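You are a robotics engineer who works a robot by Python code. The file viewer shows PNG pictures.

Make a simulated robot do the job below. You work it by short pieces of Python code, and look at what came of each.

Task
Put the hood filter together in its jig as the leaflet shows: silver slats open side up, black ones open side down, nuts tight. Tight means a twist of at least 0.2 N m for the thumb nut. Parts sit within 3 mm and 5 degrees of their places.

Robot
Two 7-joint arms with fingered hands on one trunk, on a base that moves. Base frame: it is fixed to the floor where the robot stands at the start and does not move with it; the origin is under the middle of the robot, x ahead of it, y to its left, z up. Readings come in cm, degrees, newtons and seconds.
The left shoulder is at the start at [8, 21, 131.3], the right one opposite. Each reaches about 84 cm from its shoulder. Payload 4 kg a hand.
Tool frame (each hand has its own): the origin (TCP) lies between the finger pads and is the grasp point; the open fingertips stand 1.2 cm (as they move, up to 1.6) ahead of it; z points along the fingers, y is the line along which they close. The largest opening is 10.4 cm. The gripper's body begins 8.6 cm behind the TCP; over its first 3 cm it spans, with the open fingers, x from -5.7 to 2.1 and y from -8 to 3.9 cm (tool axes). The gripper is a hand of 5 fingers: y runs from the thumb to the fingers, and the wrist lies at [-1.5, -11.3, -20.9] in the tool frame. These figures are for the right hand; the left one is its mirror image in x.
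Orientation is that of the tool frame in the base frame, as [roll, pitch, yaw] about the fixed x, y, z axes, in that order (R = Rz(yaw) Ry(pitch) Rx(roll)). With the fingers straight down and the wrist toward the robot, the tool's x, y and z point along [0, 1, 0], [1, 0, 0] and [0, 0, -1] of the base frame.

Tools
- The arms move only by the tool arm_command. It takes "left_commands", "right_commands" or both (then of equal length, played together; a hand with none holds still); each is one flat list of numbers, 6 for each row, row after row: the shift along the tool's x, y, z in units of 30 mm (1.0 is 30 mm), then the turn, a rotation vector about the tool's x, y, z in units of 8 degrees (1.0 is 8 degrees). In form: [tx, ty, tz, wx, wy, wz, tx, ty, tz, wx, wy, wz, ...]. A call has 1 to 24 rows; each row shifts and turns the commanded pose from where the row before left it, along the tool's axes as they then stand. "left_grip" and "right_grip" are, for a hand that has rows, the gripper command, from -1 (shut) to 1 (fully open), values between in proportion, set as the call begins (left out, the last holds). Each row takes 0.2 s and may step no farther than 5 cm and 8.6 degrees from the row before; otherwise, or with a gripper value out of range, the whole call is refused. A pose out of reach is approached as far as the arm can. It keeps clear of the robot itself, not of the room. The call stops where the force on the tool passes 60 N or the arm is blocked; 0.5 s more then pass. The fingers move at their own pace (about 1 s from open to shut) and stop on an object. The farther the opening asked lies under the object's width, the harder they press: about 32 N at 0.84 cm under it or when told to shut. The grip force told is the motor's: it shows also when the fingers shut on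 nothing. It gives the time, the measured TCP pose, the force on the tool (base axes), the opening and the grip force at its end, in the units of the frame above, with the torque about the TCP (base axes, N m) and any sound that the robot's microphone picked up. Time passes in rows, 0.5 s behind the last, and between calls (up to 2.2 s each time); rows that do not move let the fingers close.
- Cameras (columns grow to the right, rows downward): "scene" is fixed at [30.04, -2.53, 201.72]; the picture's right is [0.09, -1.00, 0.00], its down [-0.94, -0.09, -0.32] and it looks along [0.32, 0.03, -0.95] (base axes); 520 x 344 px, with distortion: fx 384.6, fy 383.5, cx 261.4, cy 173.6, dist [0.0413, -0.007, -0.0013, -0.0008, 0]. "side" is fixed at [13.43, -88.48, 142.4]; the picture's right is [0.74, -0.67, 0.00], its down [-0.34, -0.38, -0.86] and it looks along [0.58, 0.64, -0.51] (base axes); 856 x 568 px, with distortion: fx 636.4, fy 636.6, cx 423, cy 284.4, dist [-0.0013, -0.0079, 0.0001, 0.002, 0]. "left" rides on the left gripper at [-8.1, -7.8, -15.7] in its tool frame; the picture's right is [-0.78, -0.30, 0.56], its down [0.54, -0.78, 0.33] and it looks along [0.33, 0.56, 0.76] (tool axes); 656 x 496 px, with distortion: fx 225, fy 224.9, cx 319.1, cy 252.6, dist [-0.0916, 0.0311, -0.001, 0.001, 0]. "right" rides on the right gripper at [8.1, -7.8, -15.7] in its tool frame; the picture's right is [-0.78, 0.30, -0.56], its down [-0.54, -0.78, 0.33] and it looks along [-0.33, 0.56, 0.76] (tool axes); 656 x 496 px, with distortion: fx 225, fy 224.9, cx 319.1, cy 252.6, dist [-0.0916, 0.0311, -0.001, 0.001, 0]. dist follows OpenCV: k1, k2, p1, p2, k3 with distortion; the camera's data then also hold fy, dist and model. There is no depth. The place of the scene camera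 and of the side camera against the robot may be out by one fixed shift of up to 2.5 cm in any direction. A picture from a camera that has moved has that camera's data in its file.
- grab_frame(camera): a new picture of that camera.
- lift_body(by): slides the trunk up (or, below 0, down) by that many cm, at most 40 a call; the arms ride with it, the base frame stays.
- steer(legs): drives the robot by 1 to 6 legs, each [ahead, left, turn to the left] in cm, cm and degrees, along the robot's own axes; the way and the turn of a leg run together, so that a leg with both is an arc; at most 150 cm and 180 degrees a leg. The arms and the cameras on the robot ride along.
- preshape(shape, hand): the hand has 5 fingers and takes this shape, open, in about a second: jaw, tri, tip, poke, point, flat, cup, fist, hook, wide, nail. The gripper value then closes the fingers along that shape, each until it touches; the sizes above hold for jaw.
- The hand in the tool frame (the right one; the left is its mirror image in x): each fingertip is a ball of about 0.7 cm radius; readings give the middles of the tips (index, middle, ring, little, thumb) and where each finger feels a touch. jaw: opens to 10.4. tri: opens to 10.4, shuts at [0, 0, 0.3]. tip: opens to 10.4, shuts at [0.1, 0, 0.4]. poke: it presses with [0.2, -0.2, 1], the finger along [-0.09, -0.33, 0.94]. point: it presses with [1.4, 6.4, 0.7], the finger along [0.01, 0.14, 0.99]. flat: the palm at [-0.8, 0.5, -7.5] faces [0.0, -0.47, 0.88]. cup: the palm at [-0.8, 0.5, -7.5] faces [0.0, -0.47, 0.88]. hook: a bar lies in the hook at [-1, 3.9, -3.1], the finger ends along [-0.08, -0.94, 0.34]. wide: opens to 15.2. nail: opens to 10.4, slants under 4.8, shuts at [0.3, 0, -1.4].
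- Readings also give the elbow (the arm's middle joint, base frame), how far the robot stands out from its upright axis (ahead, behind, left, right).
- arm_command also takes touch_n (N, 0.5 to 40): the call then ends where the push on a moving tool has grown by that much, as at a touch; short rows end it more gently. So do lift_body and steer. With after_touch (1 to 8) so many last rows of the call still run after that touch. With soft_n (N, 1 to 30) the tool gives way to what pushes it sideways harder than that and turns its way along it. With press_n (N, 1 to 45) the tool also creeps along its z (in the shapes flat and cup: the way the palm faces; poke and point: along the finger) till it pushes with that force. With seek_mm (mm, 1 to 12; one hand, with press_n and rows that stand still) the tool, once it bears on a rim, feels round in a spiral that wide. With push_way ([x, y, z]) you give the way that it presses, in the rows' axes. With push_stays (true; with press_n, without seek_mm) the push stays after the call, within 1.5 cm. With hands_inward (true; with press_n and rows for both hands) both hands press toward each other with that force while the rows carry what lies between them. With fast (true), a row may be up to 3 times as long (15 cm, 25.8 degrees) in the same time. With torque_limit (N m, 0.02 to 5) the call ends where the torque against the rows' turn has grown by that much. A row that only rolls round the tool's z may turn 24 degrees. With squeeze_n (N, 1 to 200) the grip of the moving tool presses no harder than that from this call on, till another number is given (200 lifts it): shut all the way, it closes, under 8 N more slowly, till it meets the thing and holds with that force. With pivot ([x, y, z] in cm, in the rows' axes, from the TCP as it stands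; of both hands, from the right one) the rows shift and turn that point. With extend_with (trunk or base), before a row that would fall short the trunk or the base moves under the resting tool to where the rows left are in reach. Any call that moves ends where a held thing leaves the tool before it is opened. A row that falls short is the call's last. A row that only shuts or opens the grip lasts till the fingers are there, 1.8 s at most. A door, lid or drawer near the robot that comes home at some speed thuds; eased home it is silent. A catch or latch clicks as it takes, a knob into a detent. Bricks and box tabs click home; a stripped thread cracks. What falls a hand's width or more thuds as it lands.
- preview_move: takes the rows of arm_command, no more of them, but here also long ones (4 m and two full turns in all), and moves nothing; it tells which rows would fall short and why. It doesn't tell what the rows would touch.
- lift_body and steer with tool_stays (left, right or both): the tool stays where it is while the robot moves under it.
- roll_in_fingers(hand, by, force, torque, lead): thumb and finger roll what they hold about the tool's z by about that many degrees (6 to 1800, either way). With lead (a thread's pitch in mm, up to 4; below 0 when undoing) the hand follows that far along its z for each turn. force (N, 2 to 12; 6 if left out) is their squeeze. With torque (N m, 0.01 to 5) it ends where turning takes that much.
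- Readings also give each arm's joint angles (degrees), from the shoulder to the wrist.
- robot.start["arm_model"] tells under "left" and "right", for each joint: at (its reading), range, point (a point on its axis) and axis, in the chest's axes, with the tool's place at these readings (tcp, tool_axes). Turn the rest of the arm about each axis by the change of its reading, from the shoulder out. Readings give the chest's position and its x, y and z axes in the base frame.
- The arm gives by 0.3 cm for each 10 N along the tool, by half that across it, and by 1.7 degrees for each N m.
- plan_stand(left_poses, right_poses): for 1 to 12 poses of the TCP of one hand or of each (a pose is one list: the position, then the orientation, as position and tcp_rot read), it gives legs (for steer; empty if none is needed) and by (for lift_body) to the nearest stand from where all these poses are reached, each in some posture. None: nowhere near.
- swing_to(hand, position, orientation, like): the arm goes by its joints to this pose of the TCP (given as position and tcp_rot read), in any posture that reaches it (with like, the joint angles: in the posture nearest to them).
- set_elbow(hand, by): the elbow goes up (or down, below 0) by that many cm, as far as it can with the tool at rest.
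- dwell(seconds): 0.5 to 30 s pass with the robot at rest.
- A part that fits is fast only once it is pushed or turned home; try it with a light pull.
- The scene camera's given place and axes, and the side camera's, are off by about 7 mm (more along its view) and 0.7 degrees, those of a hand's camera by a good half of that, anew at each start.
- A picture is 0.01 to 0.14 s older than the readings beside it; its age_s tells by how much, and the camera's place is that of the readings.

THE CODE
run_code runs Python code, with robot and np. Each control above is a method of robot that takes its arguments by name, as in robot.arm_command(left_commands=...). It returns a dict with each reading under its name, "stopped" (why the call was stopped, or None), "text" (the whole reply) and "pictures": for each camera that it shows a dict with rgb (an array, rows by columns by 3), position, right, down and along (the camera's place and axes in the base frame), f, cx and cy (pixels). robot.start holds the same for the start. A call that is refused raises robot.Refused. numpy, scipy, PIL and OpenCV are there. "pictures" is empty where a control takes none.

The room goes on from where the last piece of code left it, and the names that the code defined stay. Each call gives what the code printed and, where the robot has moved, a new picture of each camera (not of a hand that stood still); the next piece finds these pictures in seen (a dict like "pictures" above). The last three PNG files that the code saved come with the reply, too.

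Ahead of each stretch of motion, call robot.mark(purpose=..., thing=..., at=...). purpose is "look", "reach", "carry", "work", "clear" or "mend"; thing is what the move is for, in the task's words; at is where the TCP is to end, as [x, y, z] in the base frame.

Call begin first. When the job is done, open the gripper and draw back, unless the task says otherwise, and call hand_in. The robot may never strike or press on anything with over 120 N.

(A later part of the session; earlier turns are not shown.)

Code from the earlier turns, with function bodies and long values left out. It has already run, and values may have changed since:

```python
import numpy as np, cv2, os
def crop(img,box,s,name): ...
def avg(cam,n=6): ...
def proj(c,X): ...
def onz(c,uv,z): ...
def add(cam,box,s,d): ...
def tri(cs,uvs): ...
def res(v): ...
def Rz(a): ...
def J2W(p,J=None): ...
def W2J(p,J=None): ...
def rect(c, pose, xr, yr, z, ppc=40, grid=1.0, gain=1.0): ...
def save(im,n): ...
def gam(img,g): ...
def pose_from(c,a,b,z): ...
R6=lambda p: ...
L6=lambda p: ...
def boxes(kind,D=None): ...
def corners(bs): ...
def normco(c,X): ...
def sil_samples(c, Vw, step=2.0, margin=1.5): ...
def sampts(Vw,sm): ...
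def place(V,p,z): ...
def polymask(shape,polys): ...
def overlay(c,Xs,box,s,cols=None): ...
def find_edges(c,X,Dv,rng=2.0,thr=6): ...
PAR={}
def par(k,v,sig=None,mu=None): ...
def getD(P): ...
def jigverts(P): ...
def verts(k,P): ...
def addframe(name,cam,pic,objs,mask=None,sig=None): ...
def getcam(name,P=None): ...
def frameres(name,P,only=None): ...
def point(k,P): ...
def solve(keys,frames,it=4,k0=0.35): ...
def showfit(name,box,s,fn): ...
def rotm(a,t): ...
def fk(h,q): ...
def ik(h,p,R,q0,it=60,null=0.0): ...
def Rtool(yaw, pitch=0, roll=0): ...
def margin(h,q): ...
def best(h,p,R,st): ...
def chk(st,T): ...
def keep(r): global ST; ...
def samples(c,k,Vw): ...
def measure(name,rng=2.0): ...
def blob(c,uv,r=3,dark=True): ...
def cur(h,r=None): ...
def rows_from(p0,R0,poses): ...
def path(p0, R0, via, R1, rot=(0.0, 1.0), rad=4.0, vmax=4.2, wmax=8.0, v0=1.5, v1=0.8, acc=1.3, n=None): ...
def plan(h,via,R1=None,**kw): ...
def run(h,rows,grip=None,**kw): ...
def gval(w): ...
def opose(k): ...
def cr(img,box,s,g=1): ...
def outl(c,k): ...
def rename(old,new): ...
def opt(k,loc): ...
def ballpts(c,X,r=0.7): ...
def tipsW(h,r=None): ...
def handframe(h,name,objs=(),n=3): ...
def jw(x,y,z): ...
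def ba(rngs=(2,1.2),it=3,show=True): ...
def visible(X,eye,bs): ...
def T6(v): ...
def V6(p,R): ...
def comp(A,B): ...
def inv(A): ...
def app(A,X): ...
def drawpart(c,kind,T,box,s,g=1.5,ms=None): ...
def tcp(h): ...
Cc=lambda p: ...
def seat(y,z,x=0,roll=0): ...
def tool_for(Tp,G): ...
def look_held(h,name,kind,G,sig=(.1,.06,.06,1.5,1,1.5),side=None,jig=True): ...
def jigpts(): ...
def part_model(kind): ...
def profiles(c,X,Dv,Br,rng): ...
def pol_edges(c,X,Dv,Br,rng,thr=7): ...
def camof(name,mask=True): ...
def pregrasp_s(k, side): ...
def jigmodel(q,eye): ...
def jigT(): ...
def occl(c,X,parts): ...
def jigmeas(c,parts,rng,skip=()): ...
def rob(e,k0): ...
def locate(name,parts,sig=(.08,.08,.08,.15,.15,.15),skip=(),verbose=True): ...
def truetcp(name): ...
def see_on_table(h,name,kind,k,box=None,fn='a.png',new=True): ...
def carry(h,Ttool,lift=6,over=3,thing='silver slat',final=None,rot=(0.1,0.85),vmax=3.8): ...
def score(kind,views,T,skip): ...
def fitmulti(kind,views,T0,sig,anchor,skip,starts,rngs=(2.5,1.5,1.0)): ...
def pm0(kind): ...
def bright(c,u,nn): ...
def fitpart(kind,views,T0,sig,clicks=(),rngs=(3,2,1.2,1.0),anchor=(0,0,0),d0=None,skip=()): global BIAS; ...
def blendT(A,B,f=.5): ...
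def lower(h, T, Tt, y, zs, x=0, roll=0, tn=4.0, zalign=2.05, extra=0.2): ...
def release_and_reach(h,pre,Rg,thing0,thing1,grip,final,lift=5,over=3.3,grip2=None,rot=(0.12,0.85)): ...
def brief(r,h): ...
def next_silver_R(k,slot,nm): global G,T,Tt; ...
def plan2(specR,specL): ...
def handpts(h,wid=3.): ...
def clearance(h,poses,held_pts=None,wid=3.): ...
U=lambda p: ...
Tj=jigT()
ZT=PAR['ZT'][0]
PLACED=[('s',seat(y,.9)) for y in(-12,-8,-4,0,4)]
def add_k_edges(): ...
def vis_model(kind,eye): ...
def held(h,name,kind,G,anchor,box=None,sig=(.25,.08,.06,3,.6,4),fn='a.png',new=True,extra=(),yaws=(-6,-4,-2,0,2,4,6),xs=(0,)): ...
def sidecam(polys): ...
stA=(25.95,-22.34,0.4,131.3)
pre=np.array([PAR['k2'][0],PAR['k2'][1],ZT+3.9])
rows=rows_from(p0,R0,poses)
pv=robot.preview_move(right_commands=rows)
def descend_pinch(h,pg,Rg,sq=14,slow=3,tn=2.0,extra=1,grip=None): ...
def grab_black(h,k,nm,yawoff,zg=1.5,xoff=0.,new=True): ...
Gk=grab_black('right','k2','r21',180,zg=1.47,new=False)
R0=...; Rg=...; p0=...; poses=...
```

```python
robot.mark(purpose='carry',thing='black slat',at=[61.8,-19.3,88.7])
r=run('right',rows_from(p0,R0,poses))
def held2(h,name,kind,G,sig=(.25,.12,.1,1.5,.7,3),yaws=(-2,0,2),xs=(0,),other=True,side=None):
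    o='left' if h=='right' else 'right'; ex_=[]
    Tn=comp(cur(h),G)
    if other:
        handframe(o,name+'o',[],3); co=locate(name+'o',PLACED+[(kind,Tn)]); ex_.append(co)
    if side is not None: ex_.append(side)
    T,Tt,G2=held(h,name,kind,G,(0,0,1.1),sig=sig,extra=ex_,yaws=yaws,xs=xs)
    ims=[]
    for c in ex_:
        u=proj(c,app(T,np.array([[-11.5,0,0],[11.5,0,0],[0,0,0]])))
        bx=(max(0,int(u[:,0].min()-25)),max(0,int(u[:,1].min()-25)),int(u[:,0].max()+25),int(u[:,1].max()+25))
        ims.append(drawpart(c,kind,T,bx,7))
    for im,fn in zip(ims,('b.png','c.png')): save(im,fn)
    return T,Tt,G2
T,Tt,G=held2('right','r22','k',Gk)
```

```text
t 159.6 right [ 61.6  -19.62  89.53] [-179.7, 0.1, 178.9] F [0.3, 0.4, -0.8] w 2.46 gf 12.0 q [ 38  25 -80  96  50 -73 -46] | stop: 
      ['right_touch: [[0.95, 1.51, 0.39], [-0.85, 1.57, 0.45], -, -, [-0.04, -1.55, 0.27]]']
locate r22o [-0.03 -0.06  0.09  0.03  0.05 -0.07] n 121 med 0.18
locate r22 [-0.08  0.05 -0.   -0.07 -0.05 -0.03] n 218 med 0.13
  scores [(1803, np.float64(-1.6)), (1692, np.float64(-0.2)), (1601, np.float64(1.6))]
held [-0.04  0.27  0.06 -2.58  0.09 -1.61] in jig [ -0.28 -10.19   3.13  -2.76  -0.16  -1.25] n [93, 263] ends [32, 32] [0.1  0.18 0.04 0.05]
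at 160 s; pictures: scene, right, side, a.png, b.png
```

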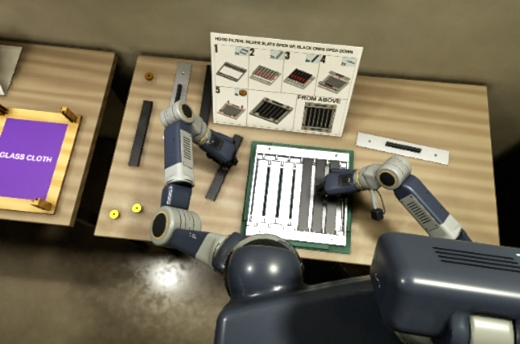

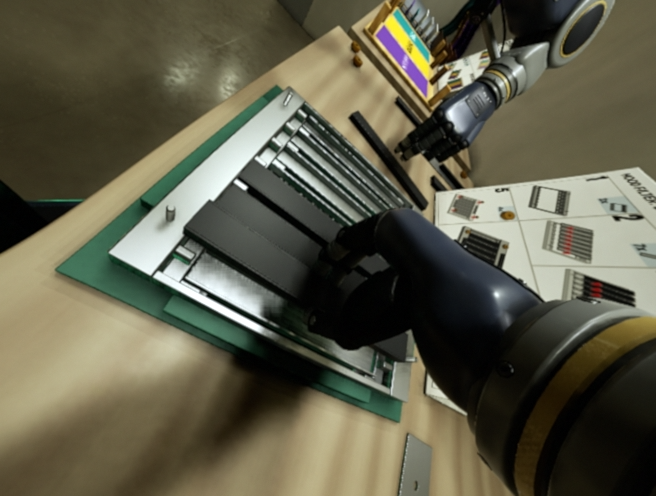

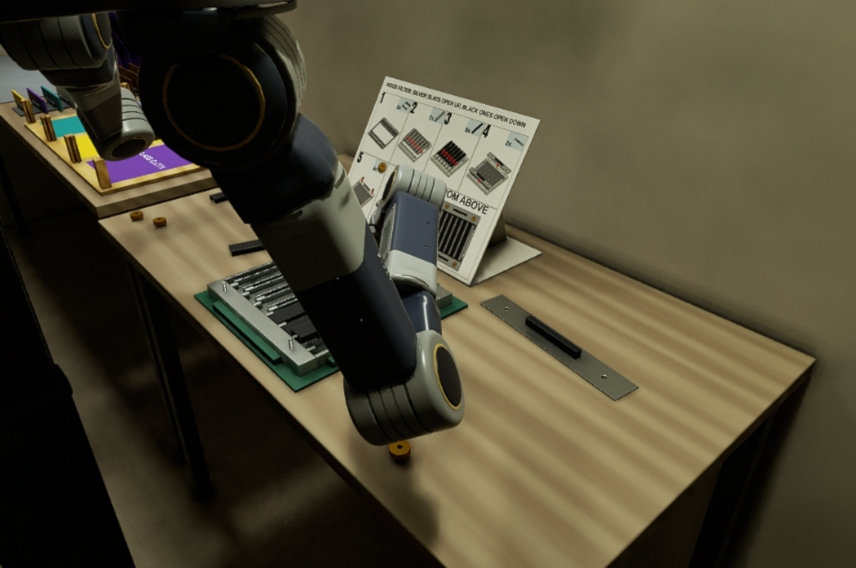

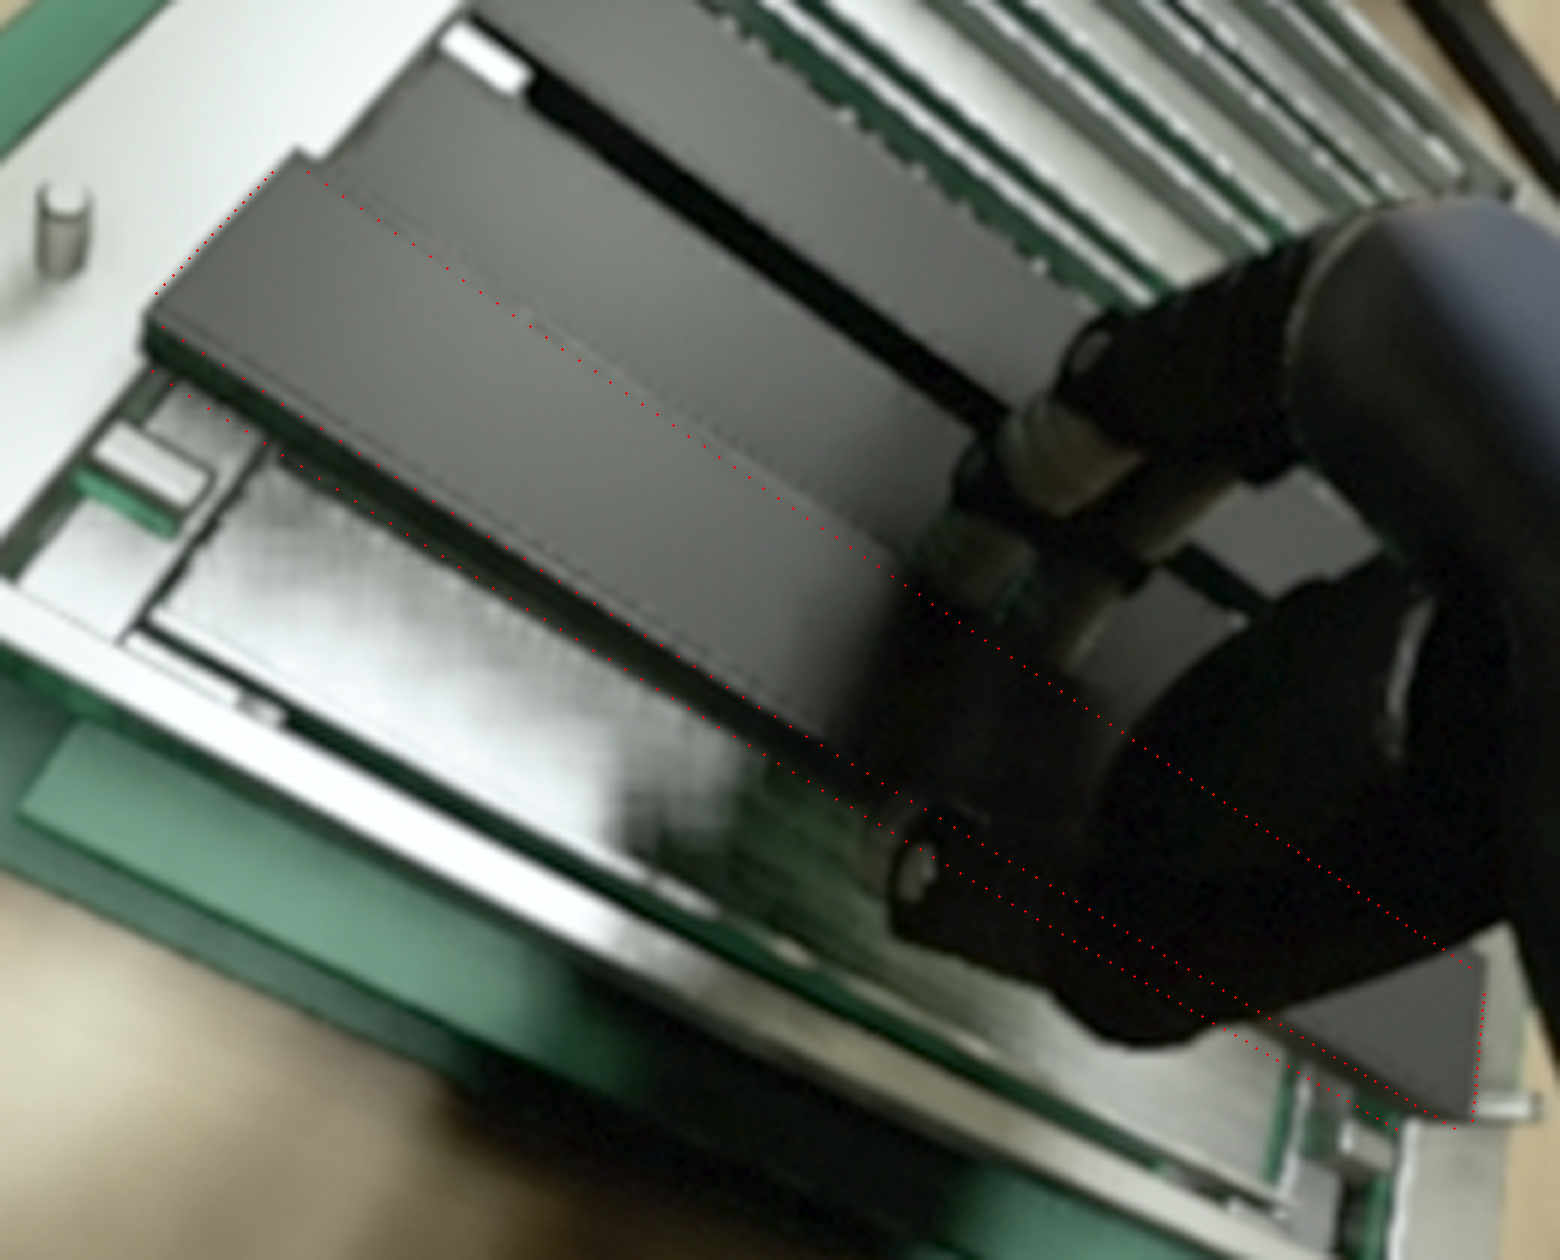

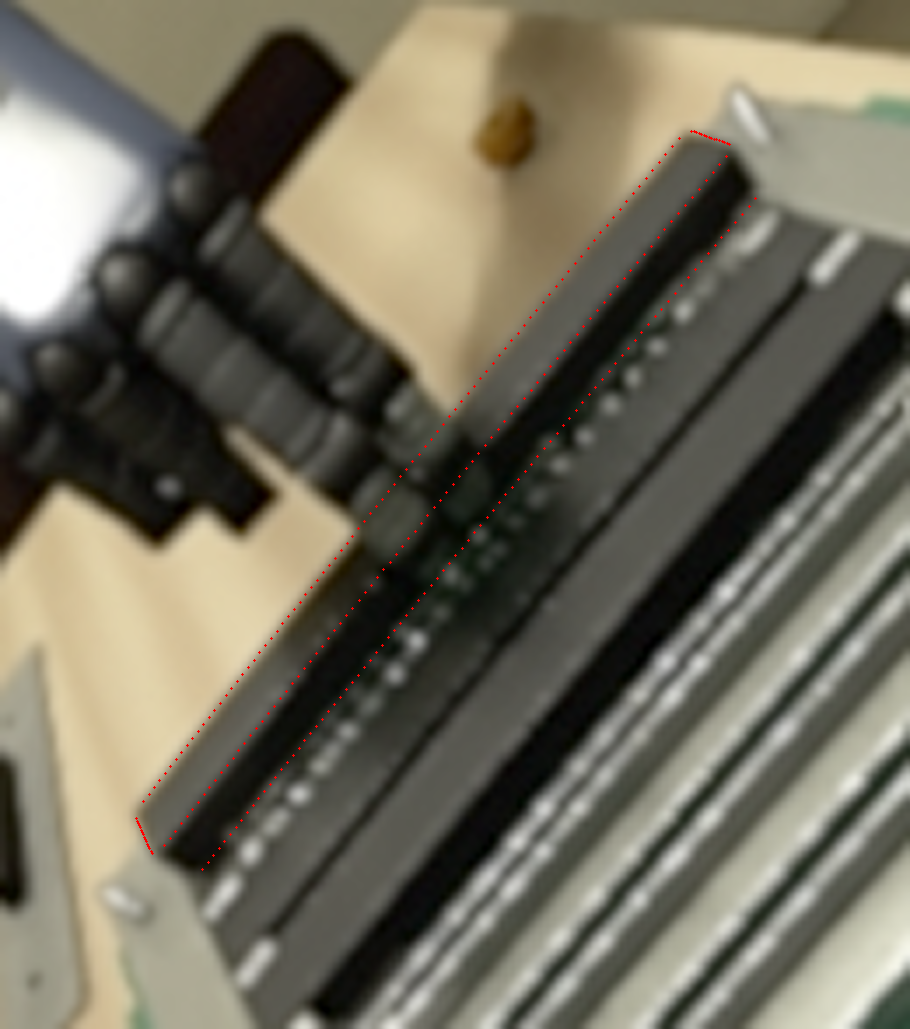

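```python
r=lower('right',T,Tt,-10.07,2.22,x=-0.1,roll=-2.7,tn=3,zalign=2.7,extra=0)
T,Tt,G=held2('right','r23','k',G,sig=(.15,.1,.06,.7,.7,1.5),yaws=(-1,0,1))
```

```text
t 161.5 right [ 61.78 -19.43  88.67] [-179.7, 0.0, 179.8] F [1.4, 0.5, 0.0] w 2.45 gf 12.1 q [ 37  25 -80  94  51 -72 -47] | stop: stopped in row 7 (right hand): the force on the tool changed by as much as was asked; the commanded pose now l
      ['right_touch: [[0.9, 1.51, 0.33], [-0.92, 1.44, 0.38], -, -, [-0.06, -1.44, 0.29]]']
locate r23o [-0.05 -0.06  0.12 -0.03  0.07 -0.08] n 113 med 0.23
locate r23 [-0.09 -0.12  0.03  0.   -0.02  0.02] n 219 med 0.13
  scores [(1805, np.float64(1.6)), (1590, np.float64(-0.1)), (1573, np.float64(-0.5))]
held [ 0.13 -0.13  0.13 -0.27 -0.75  1.63] in jig [-0.05 -9.95  2.44 -2.96 -0.7   1.31] n [92, 244] ends [32, 32] [0.13 0.14 0.15 0.13]
at 162 s; pictures: scene, right, side, a.png, b.png
```

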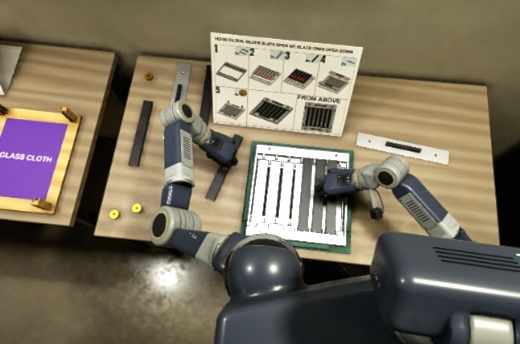

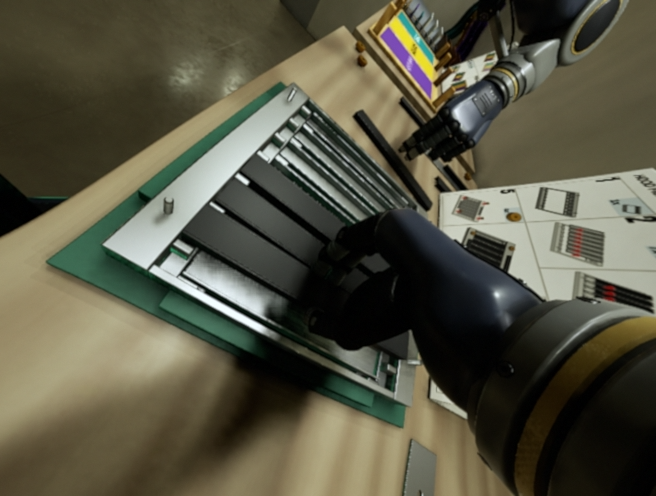

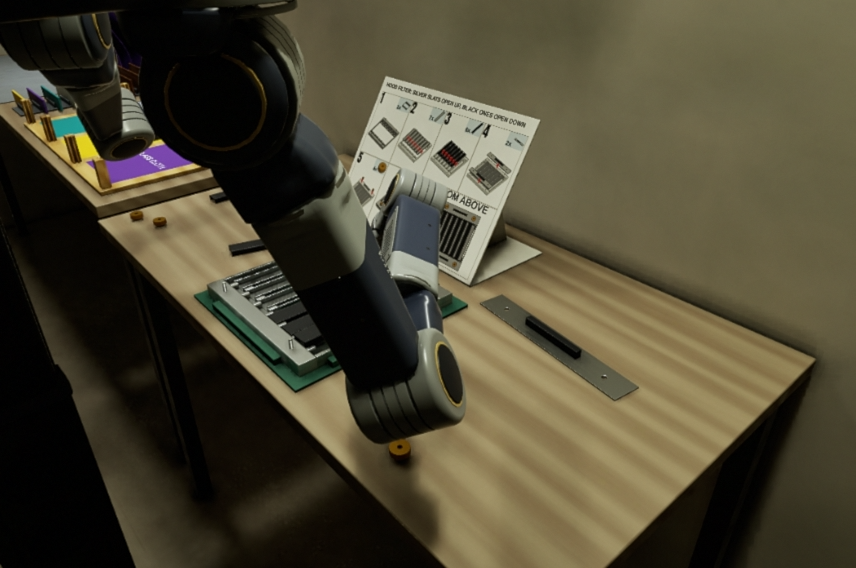

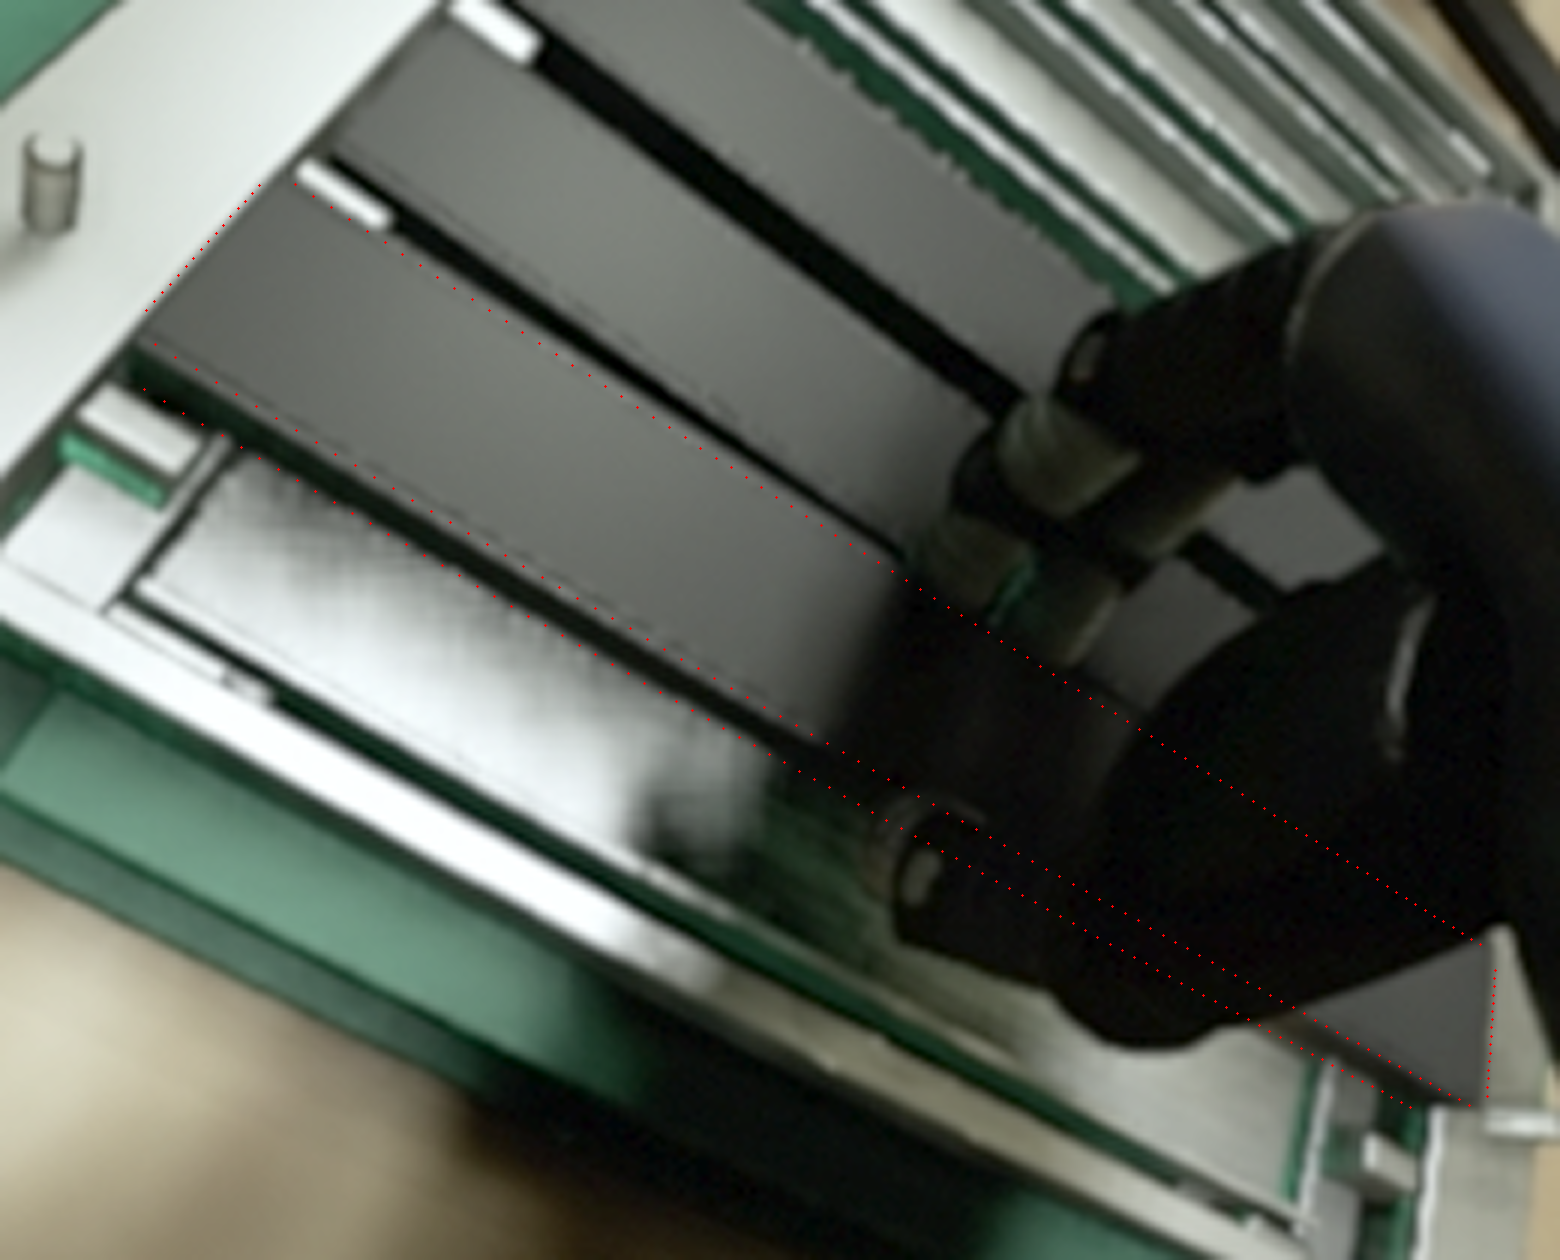

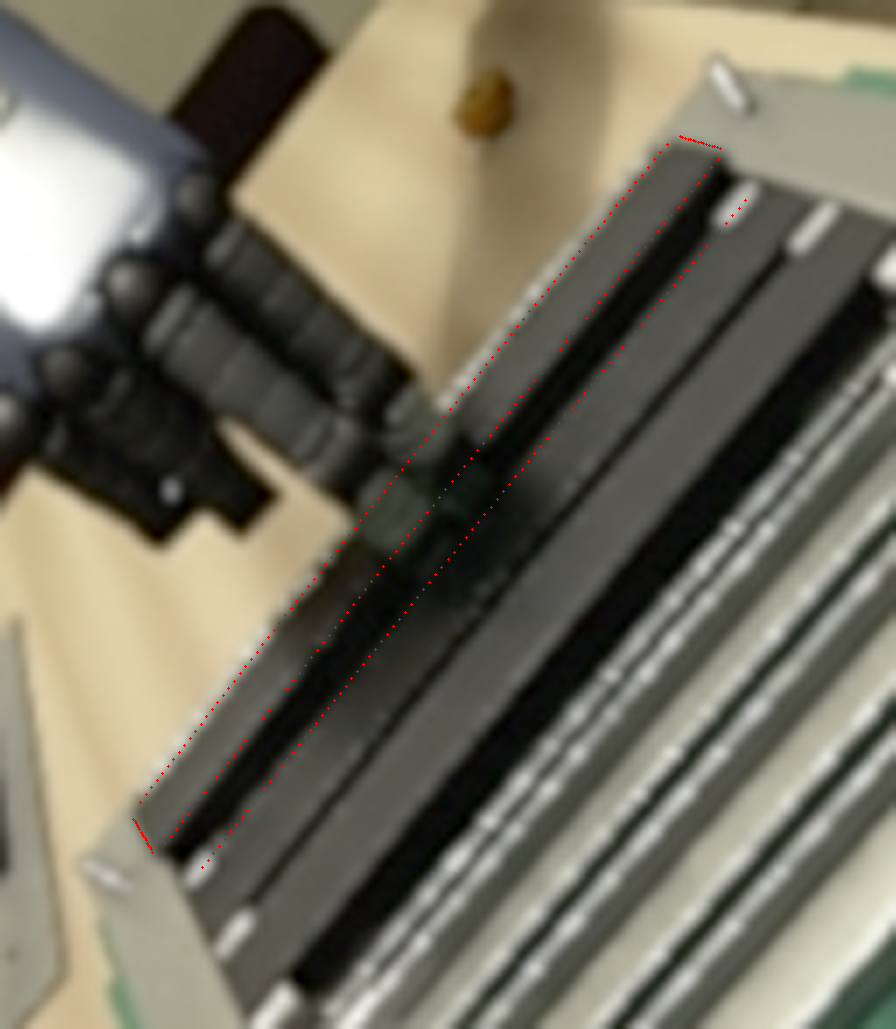

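```python
robot.mark(purpose='carry',thing='black slat',at=[61.75,-19.55,88.55])
G_=comp(inv(Tt),T); A=tool_for(comp(Tj,T6([-0.08,-10.07,2.44,-2.96,-0.7,-0.1])),G_)
poses=[blendT(Tt,A,.5),A,A,(A[0]-[0,0,.08],A[1]),(A[0]-[0,0,.16],A[1])]
r=run('right',rows_from(Tt[0],Tt[1],poses),touch_n=4)
T,Tt,G=held2('right','r24','k',G,sig=(.15,.1,.06,.7,.7,1.5),yaws=(-1,0,1))
```

```text
t 162.9 right [ 61.64 -19.6   88.69] [-179.6, 0.0, 178.9] F [0.1, -0.5, -0.1] w 2.5 gf 11.4 q [ 38  24 -80  94  50 -72 -47] | stop: 
      ['right_touch: [[0.84, 1.5, 0.45], [-0.92, 1.57, 0.52], -, -, [-0.02, -1.45, 0.29]]']
locate r24o [-0.06 -0.06  0.13 -0.03  0.07 -0.08] n 115 med 0.22
locate r24 [-0.02 -0.04  0.01  0.06  0.03 -0.09] n 226 med 0.12
  scores [(1965, np.float64(-0.1)), (1965, np.float64(-0.1)), (1965, np.float64(-0.1))]
held [ 0.01 -0.01 -0.11 -0.19  0.53 -0.11] in jig [ -0.09 -10.17   2.4   -3.21  -0.26   0.37] n [129, 251] ends [32, 32] [0.42 0.27 0.21 0.17]
at 163 s; pictures: scene, side, a.png, b.png
```

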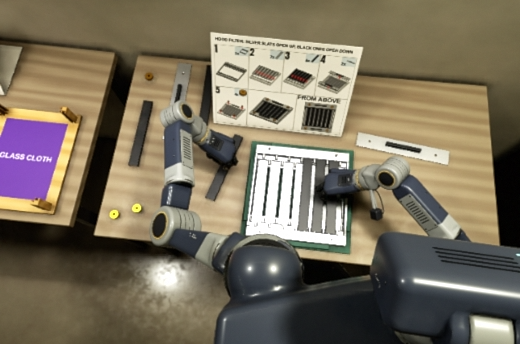

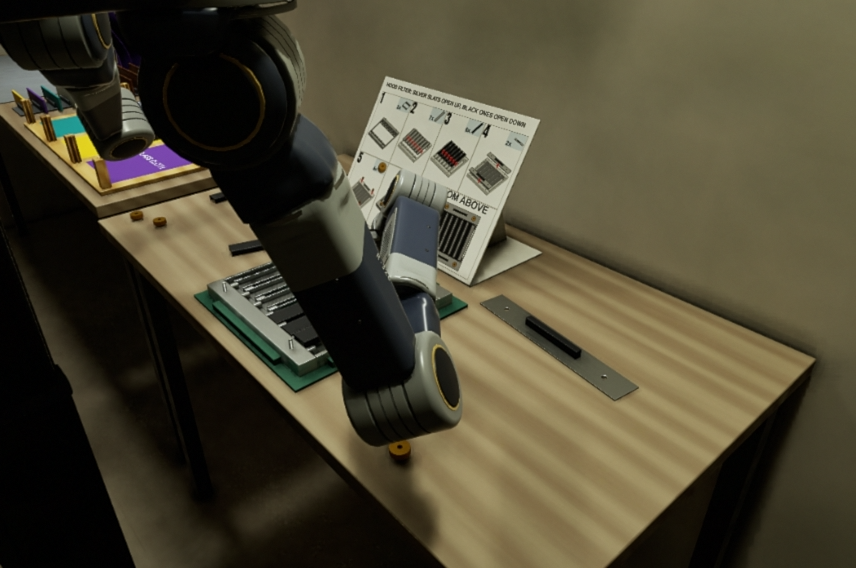

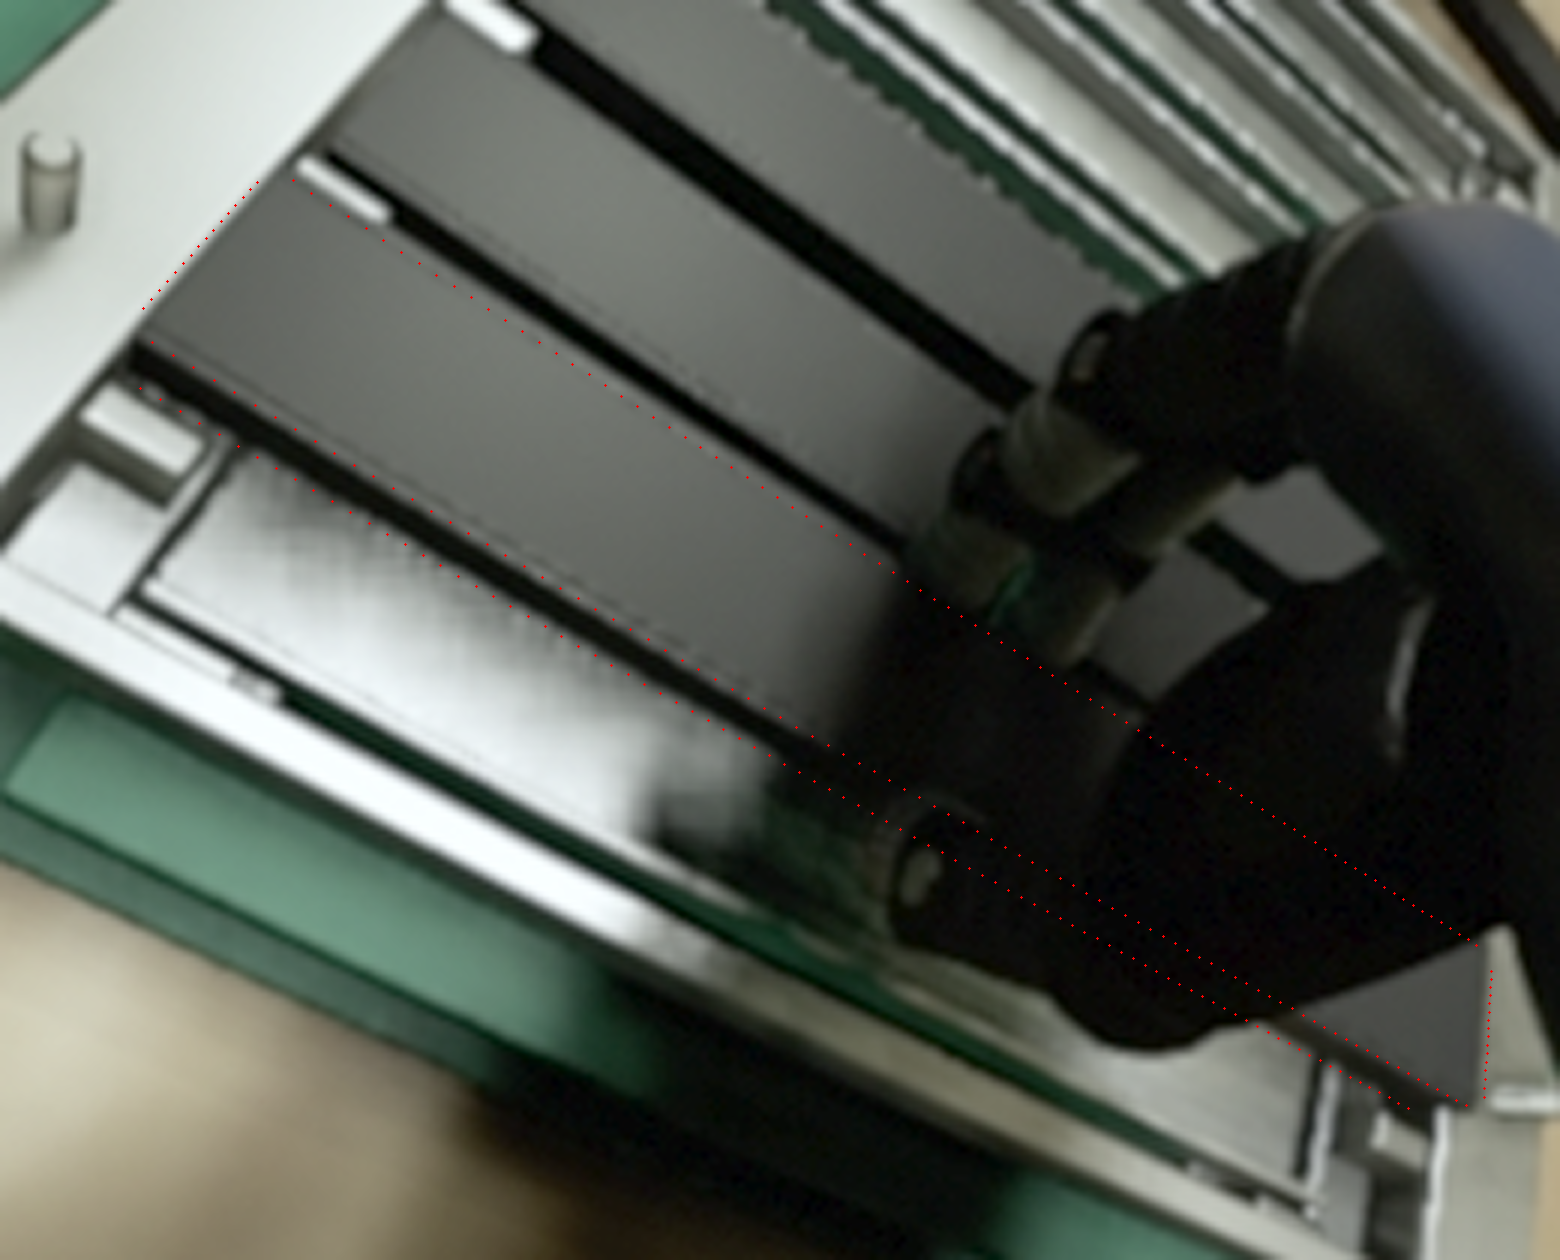

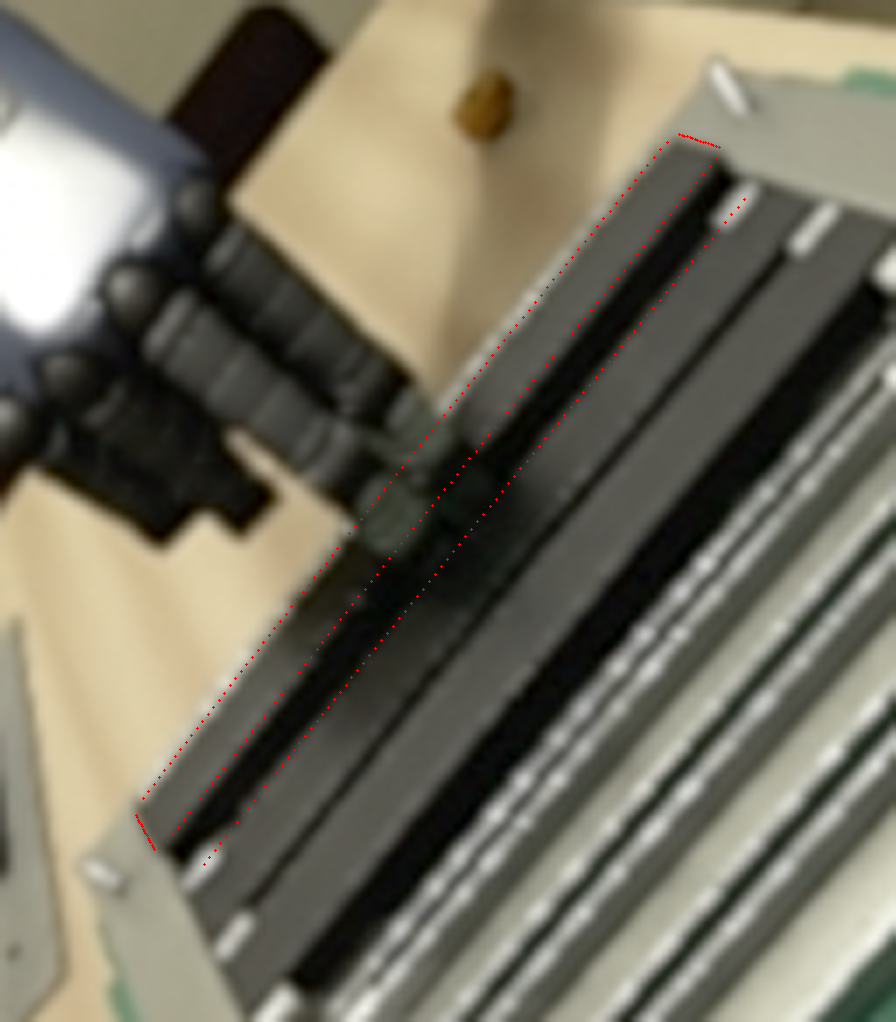

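```python
def check_seat(y,h,nm,other=True,side=None):
    cs=[]
    for hh in ([h]+(['left' if h=='right' else 'right'] if other else [])):
        handframe(hh,nm+hh[0],[],3); cs.append(locate(nm+hh[0],PLACED+[('k',seat(y,1.48))]))
    if side is not None: cs.append(side)
    T5,d,ms=fitmulti('k',cs,seat(y,1.48),(.2,.2,.4,2,2,1),(0,0,1.1),(),[[0,0,z,0,0,0] for z in(0,.4)],rngs=(2,1.5,1.))
    print('seat',V6(*comp(inv(Tj),T5)))
    for c,fn in zip(cs,('a.png','b.png','c.png')):
        u=proj(c,app(T5,np.array([[-11.5,0,0],[11.5,0,0],[0,0,0]])))
        bx=(max(0,int(u[:,0].min()-30)),max(0,int(u[:,1].min()-30)),int(u[:,0].max()+30),int(u[:,1].max()+30))
        save(drawpart(c,'k',T5,bx,int(1100/max(bx[2]-bx[0],bx[3]-bx[1]))),fn)
robot.mark(purpose='clear',thing='black slat',at=[61.64,-19.6,88.7])
r=run('right',[0]*6,gval(3.3))
check_seat(-10,'right','c25')
```

```text
t 164.2 right [ 61.7  -19.76  88.89] [-179.7, -0.1, 178.8] F [0.0, -1.7, 1.8] w 3.24 gf 0.2 q [ 38  24 -80  94  50 -72 -47] | stop: 
      ['right_mean force: [-0.22, -1.16, 0.9]', 'right_touch: [[0.44, 2.48, 1.01], [-0.98, 2.48, 1.01], -, -, -]']
locate c25r [-0.08 -0.03 -0.01  0.08 -0.07 -0.08] n 232 med 0.11
locate c25l [-0.08 -0.08  0.14 -0.04  0.19 -0.17] n 156 med 0.25
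  scores [(1132, np.float64(-0.6)), (955, np.float64(1.0))]
seat [  0.29 -10.11   1.46  -0.49   0.41  -0.58]
at 164 s; pictures: scene, right, side, a.png, b.png
```

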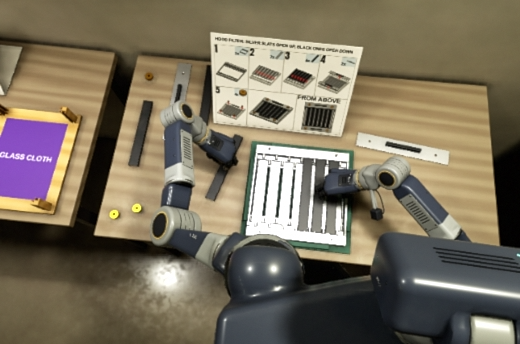

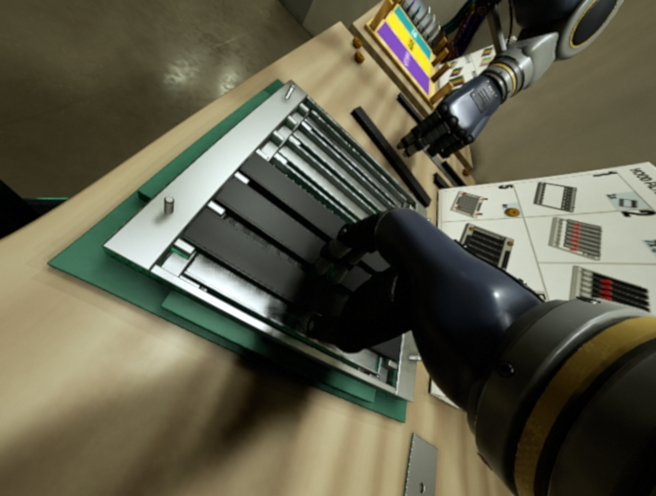

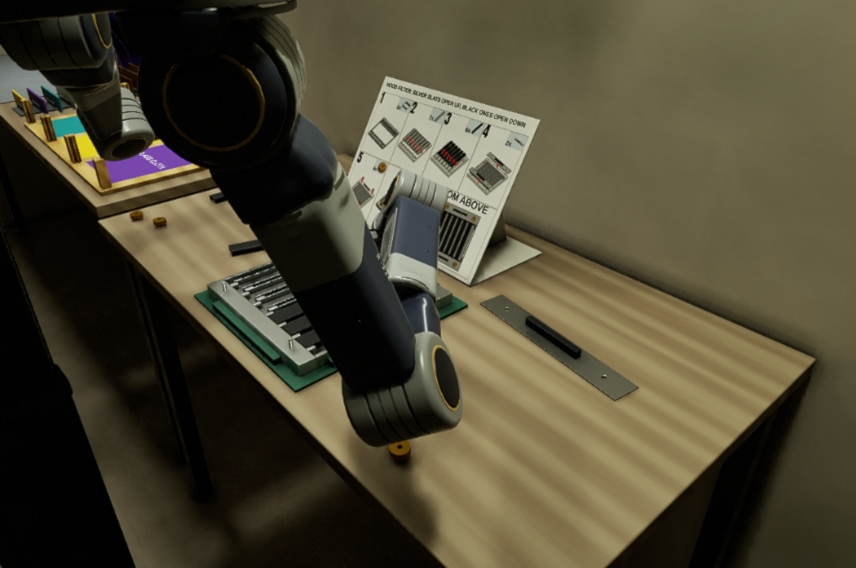

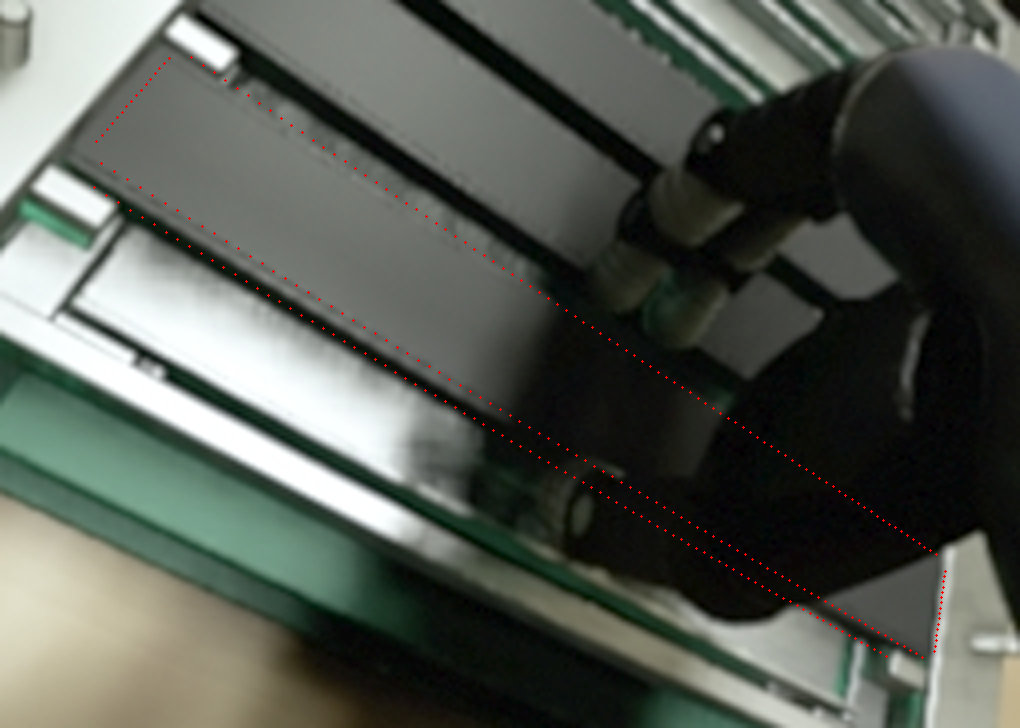

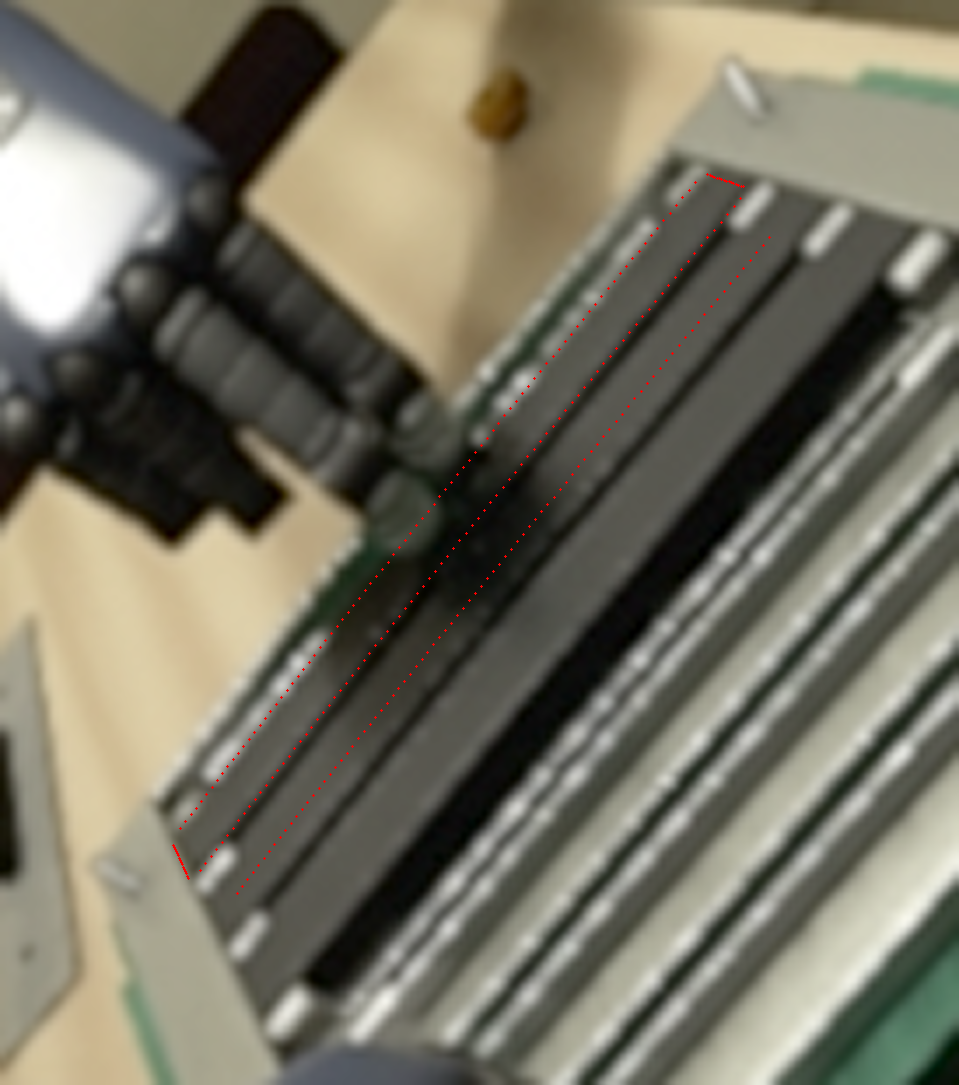

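```python
PLACED.append(('k',seat(-10,1.48)))
c=getcam('r21')
crop(c['rgb'],(0,110,300,496),4,'a.png')
sp=avg('side',8); addframe('side25','side',sp,[]); cs=getcam('side25')
crop(gam(sp['rgb'],1.3),(470,280,650,410),8,'b.png')
sc=avg('scene',8); addframe('scene25','scene',sc,[]); cc=getcam('scene25')
crop(sc['rgb'],(350,125,460,175),12,'c.png')
print(PAR['bR'],PAR['bL']); print([k for k in PAR.keys()]); 
```

```text
[ 80.48 -41.99  81.38] [91.68 32.67 -1.68]
['scene', 'side', 'left', 'right', 'shift', 'ZT', 'dim', 's0', 's1', 's2', 's3', 's4', 's5', 's6', 'k0', 'k1', 'k2', 'k3', 'k4', 'k5', 'bR', 'bL', 'jig', 'jd', 'e_left0', 'e_right0', 'PleafL', 'PleafR', 'PleafTL', 'PleafTR', 'Pn0', 'Pn1', 'Pn2', 'Pn3', 'PsNLt', 'PsFLt', 'PpFL', 'e_left1', 'e_right1', 'e_right2', 's0a', 'e_right3', 'e_right4', 'e_right5', 'e_right6', 'e_right7', 'e_right8', 'e_right9', 'e_right10', 'e_right11', 'e_r12a', 'e_r12b', 'e_r12c', 'e_r13a', 'e_r13b', 'e_r13c', 'e_r13d', 'e_r14a', 'e_r14b', 'e_r14c', 'e_left2', 'e_right15', 'e_l3a', 'e_l3b', 'e_l3c', 'e_l4a', 'e_l4b', 'e_l4c', 'e_l4d', 'e_l4e', 'e_l4f', 'e_r16a', 'e_r16b', 'e_r16c', 'e_r16d', 'e_r16e', 'e_r17a', 'e_r17ag', 'e_r17b', 'e_r18', 'e_r19', 'e_l19', 'e_r19b', 'e_r20', 'e_l20', 'e_r21', 'e_r21g', 'e_r22o', 'e_r22', 'e_r23o', 'e_r23', 'e_r24o', 'e_r24', 'e_c25r', 'e_c25l']
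at 164 s; pictures: a.png, b.png, c.png
```

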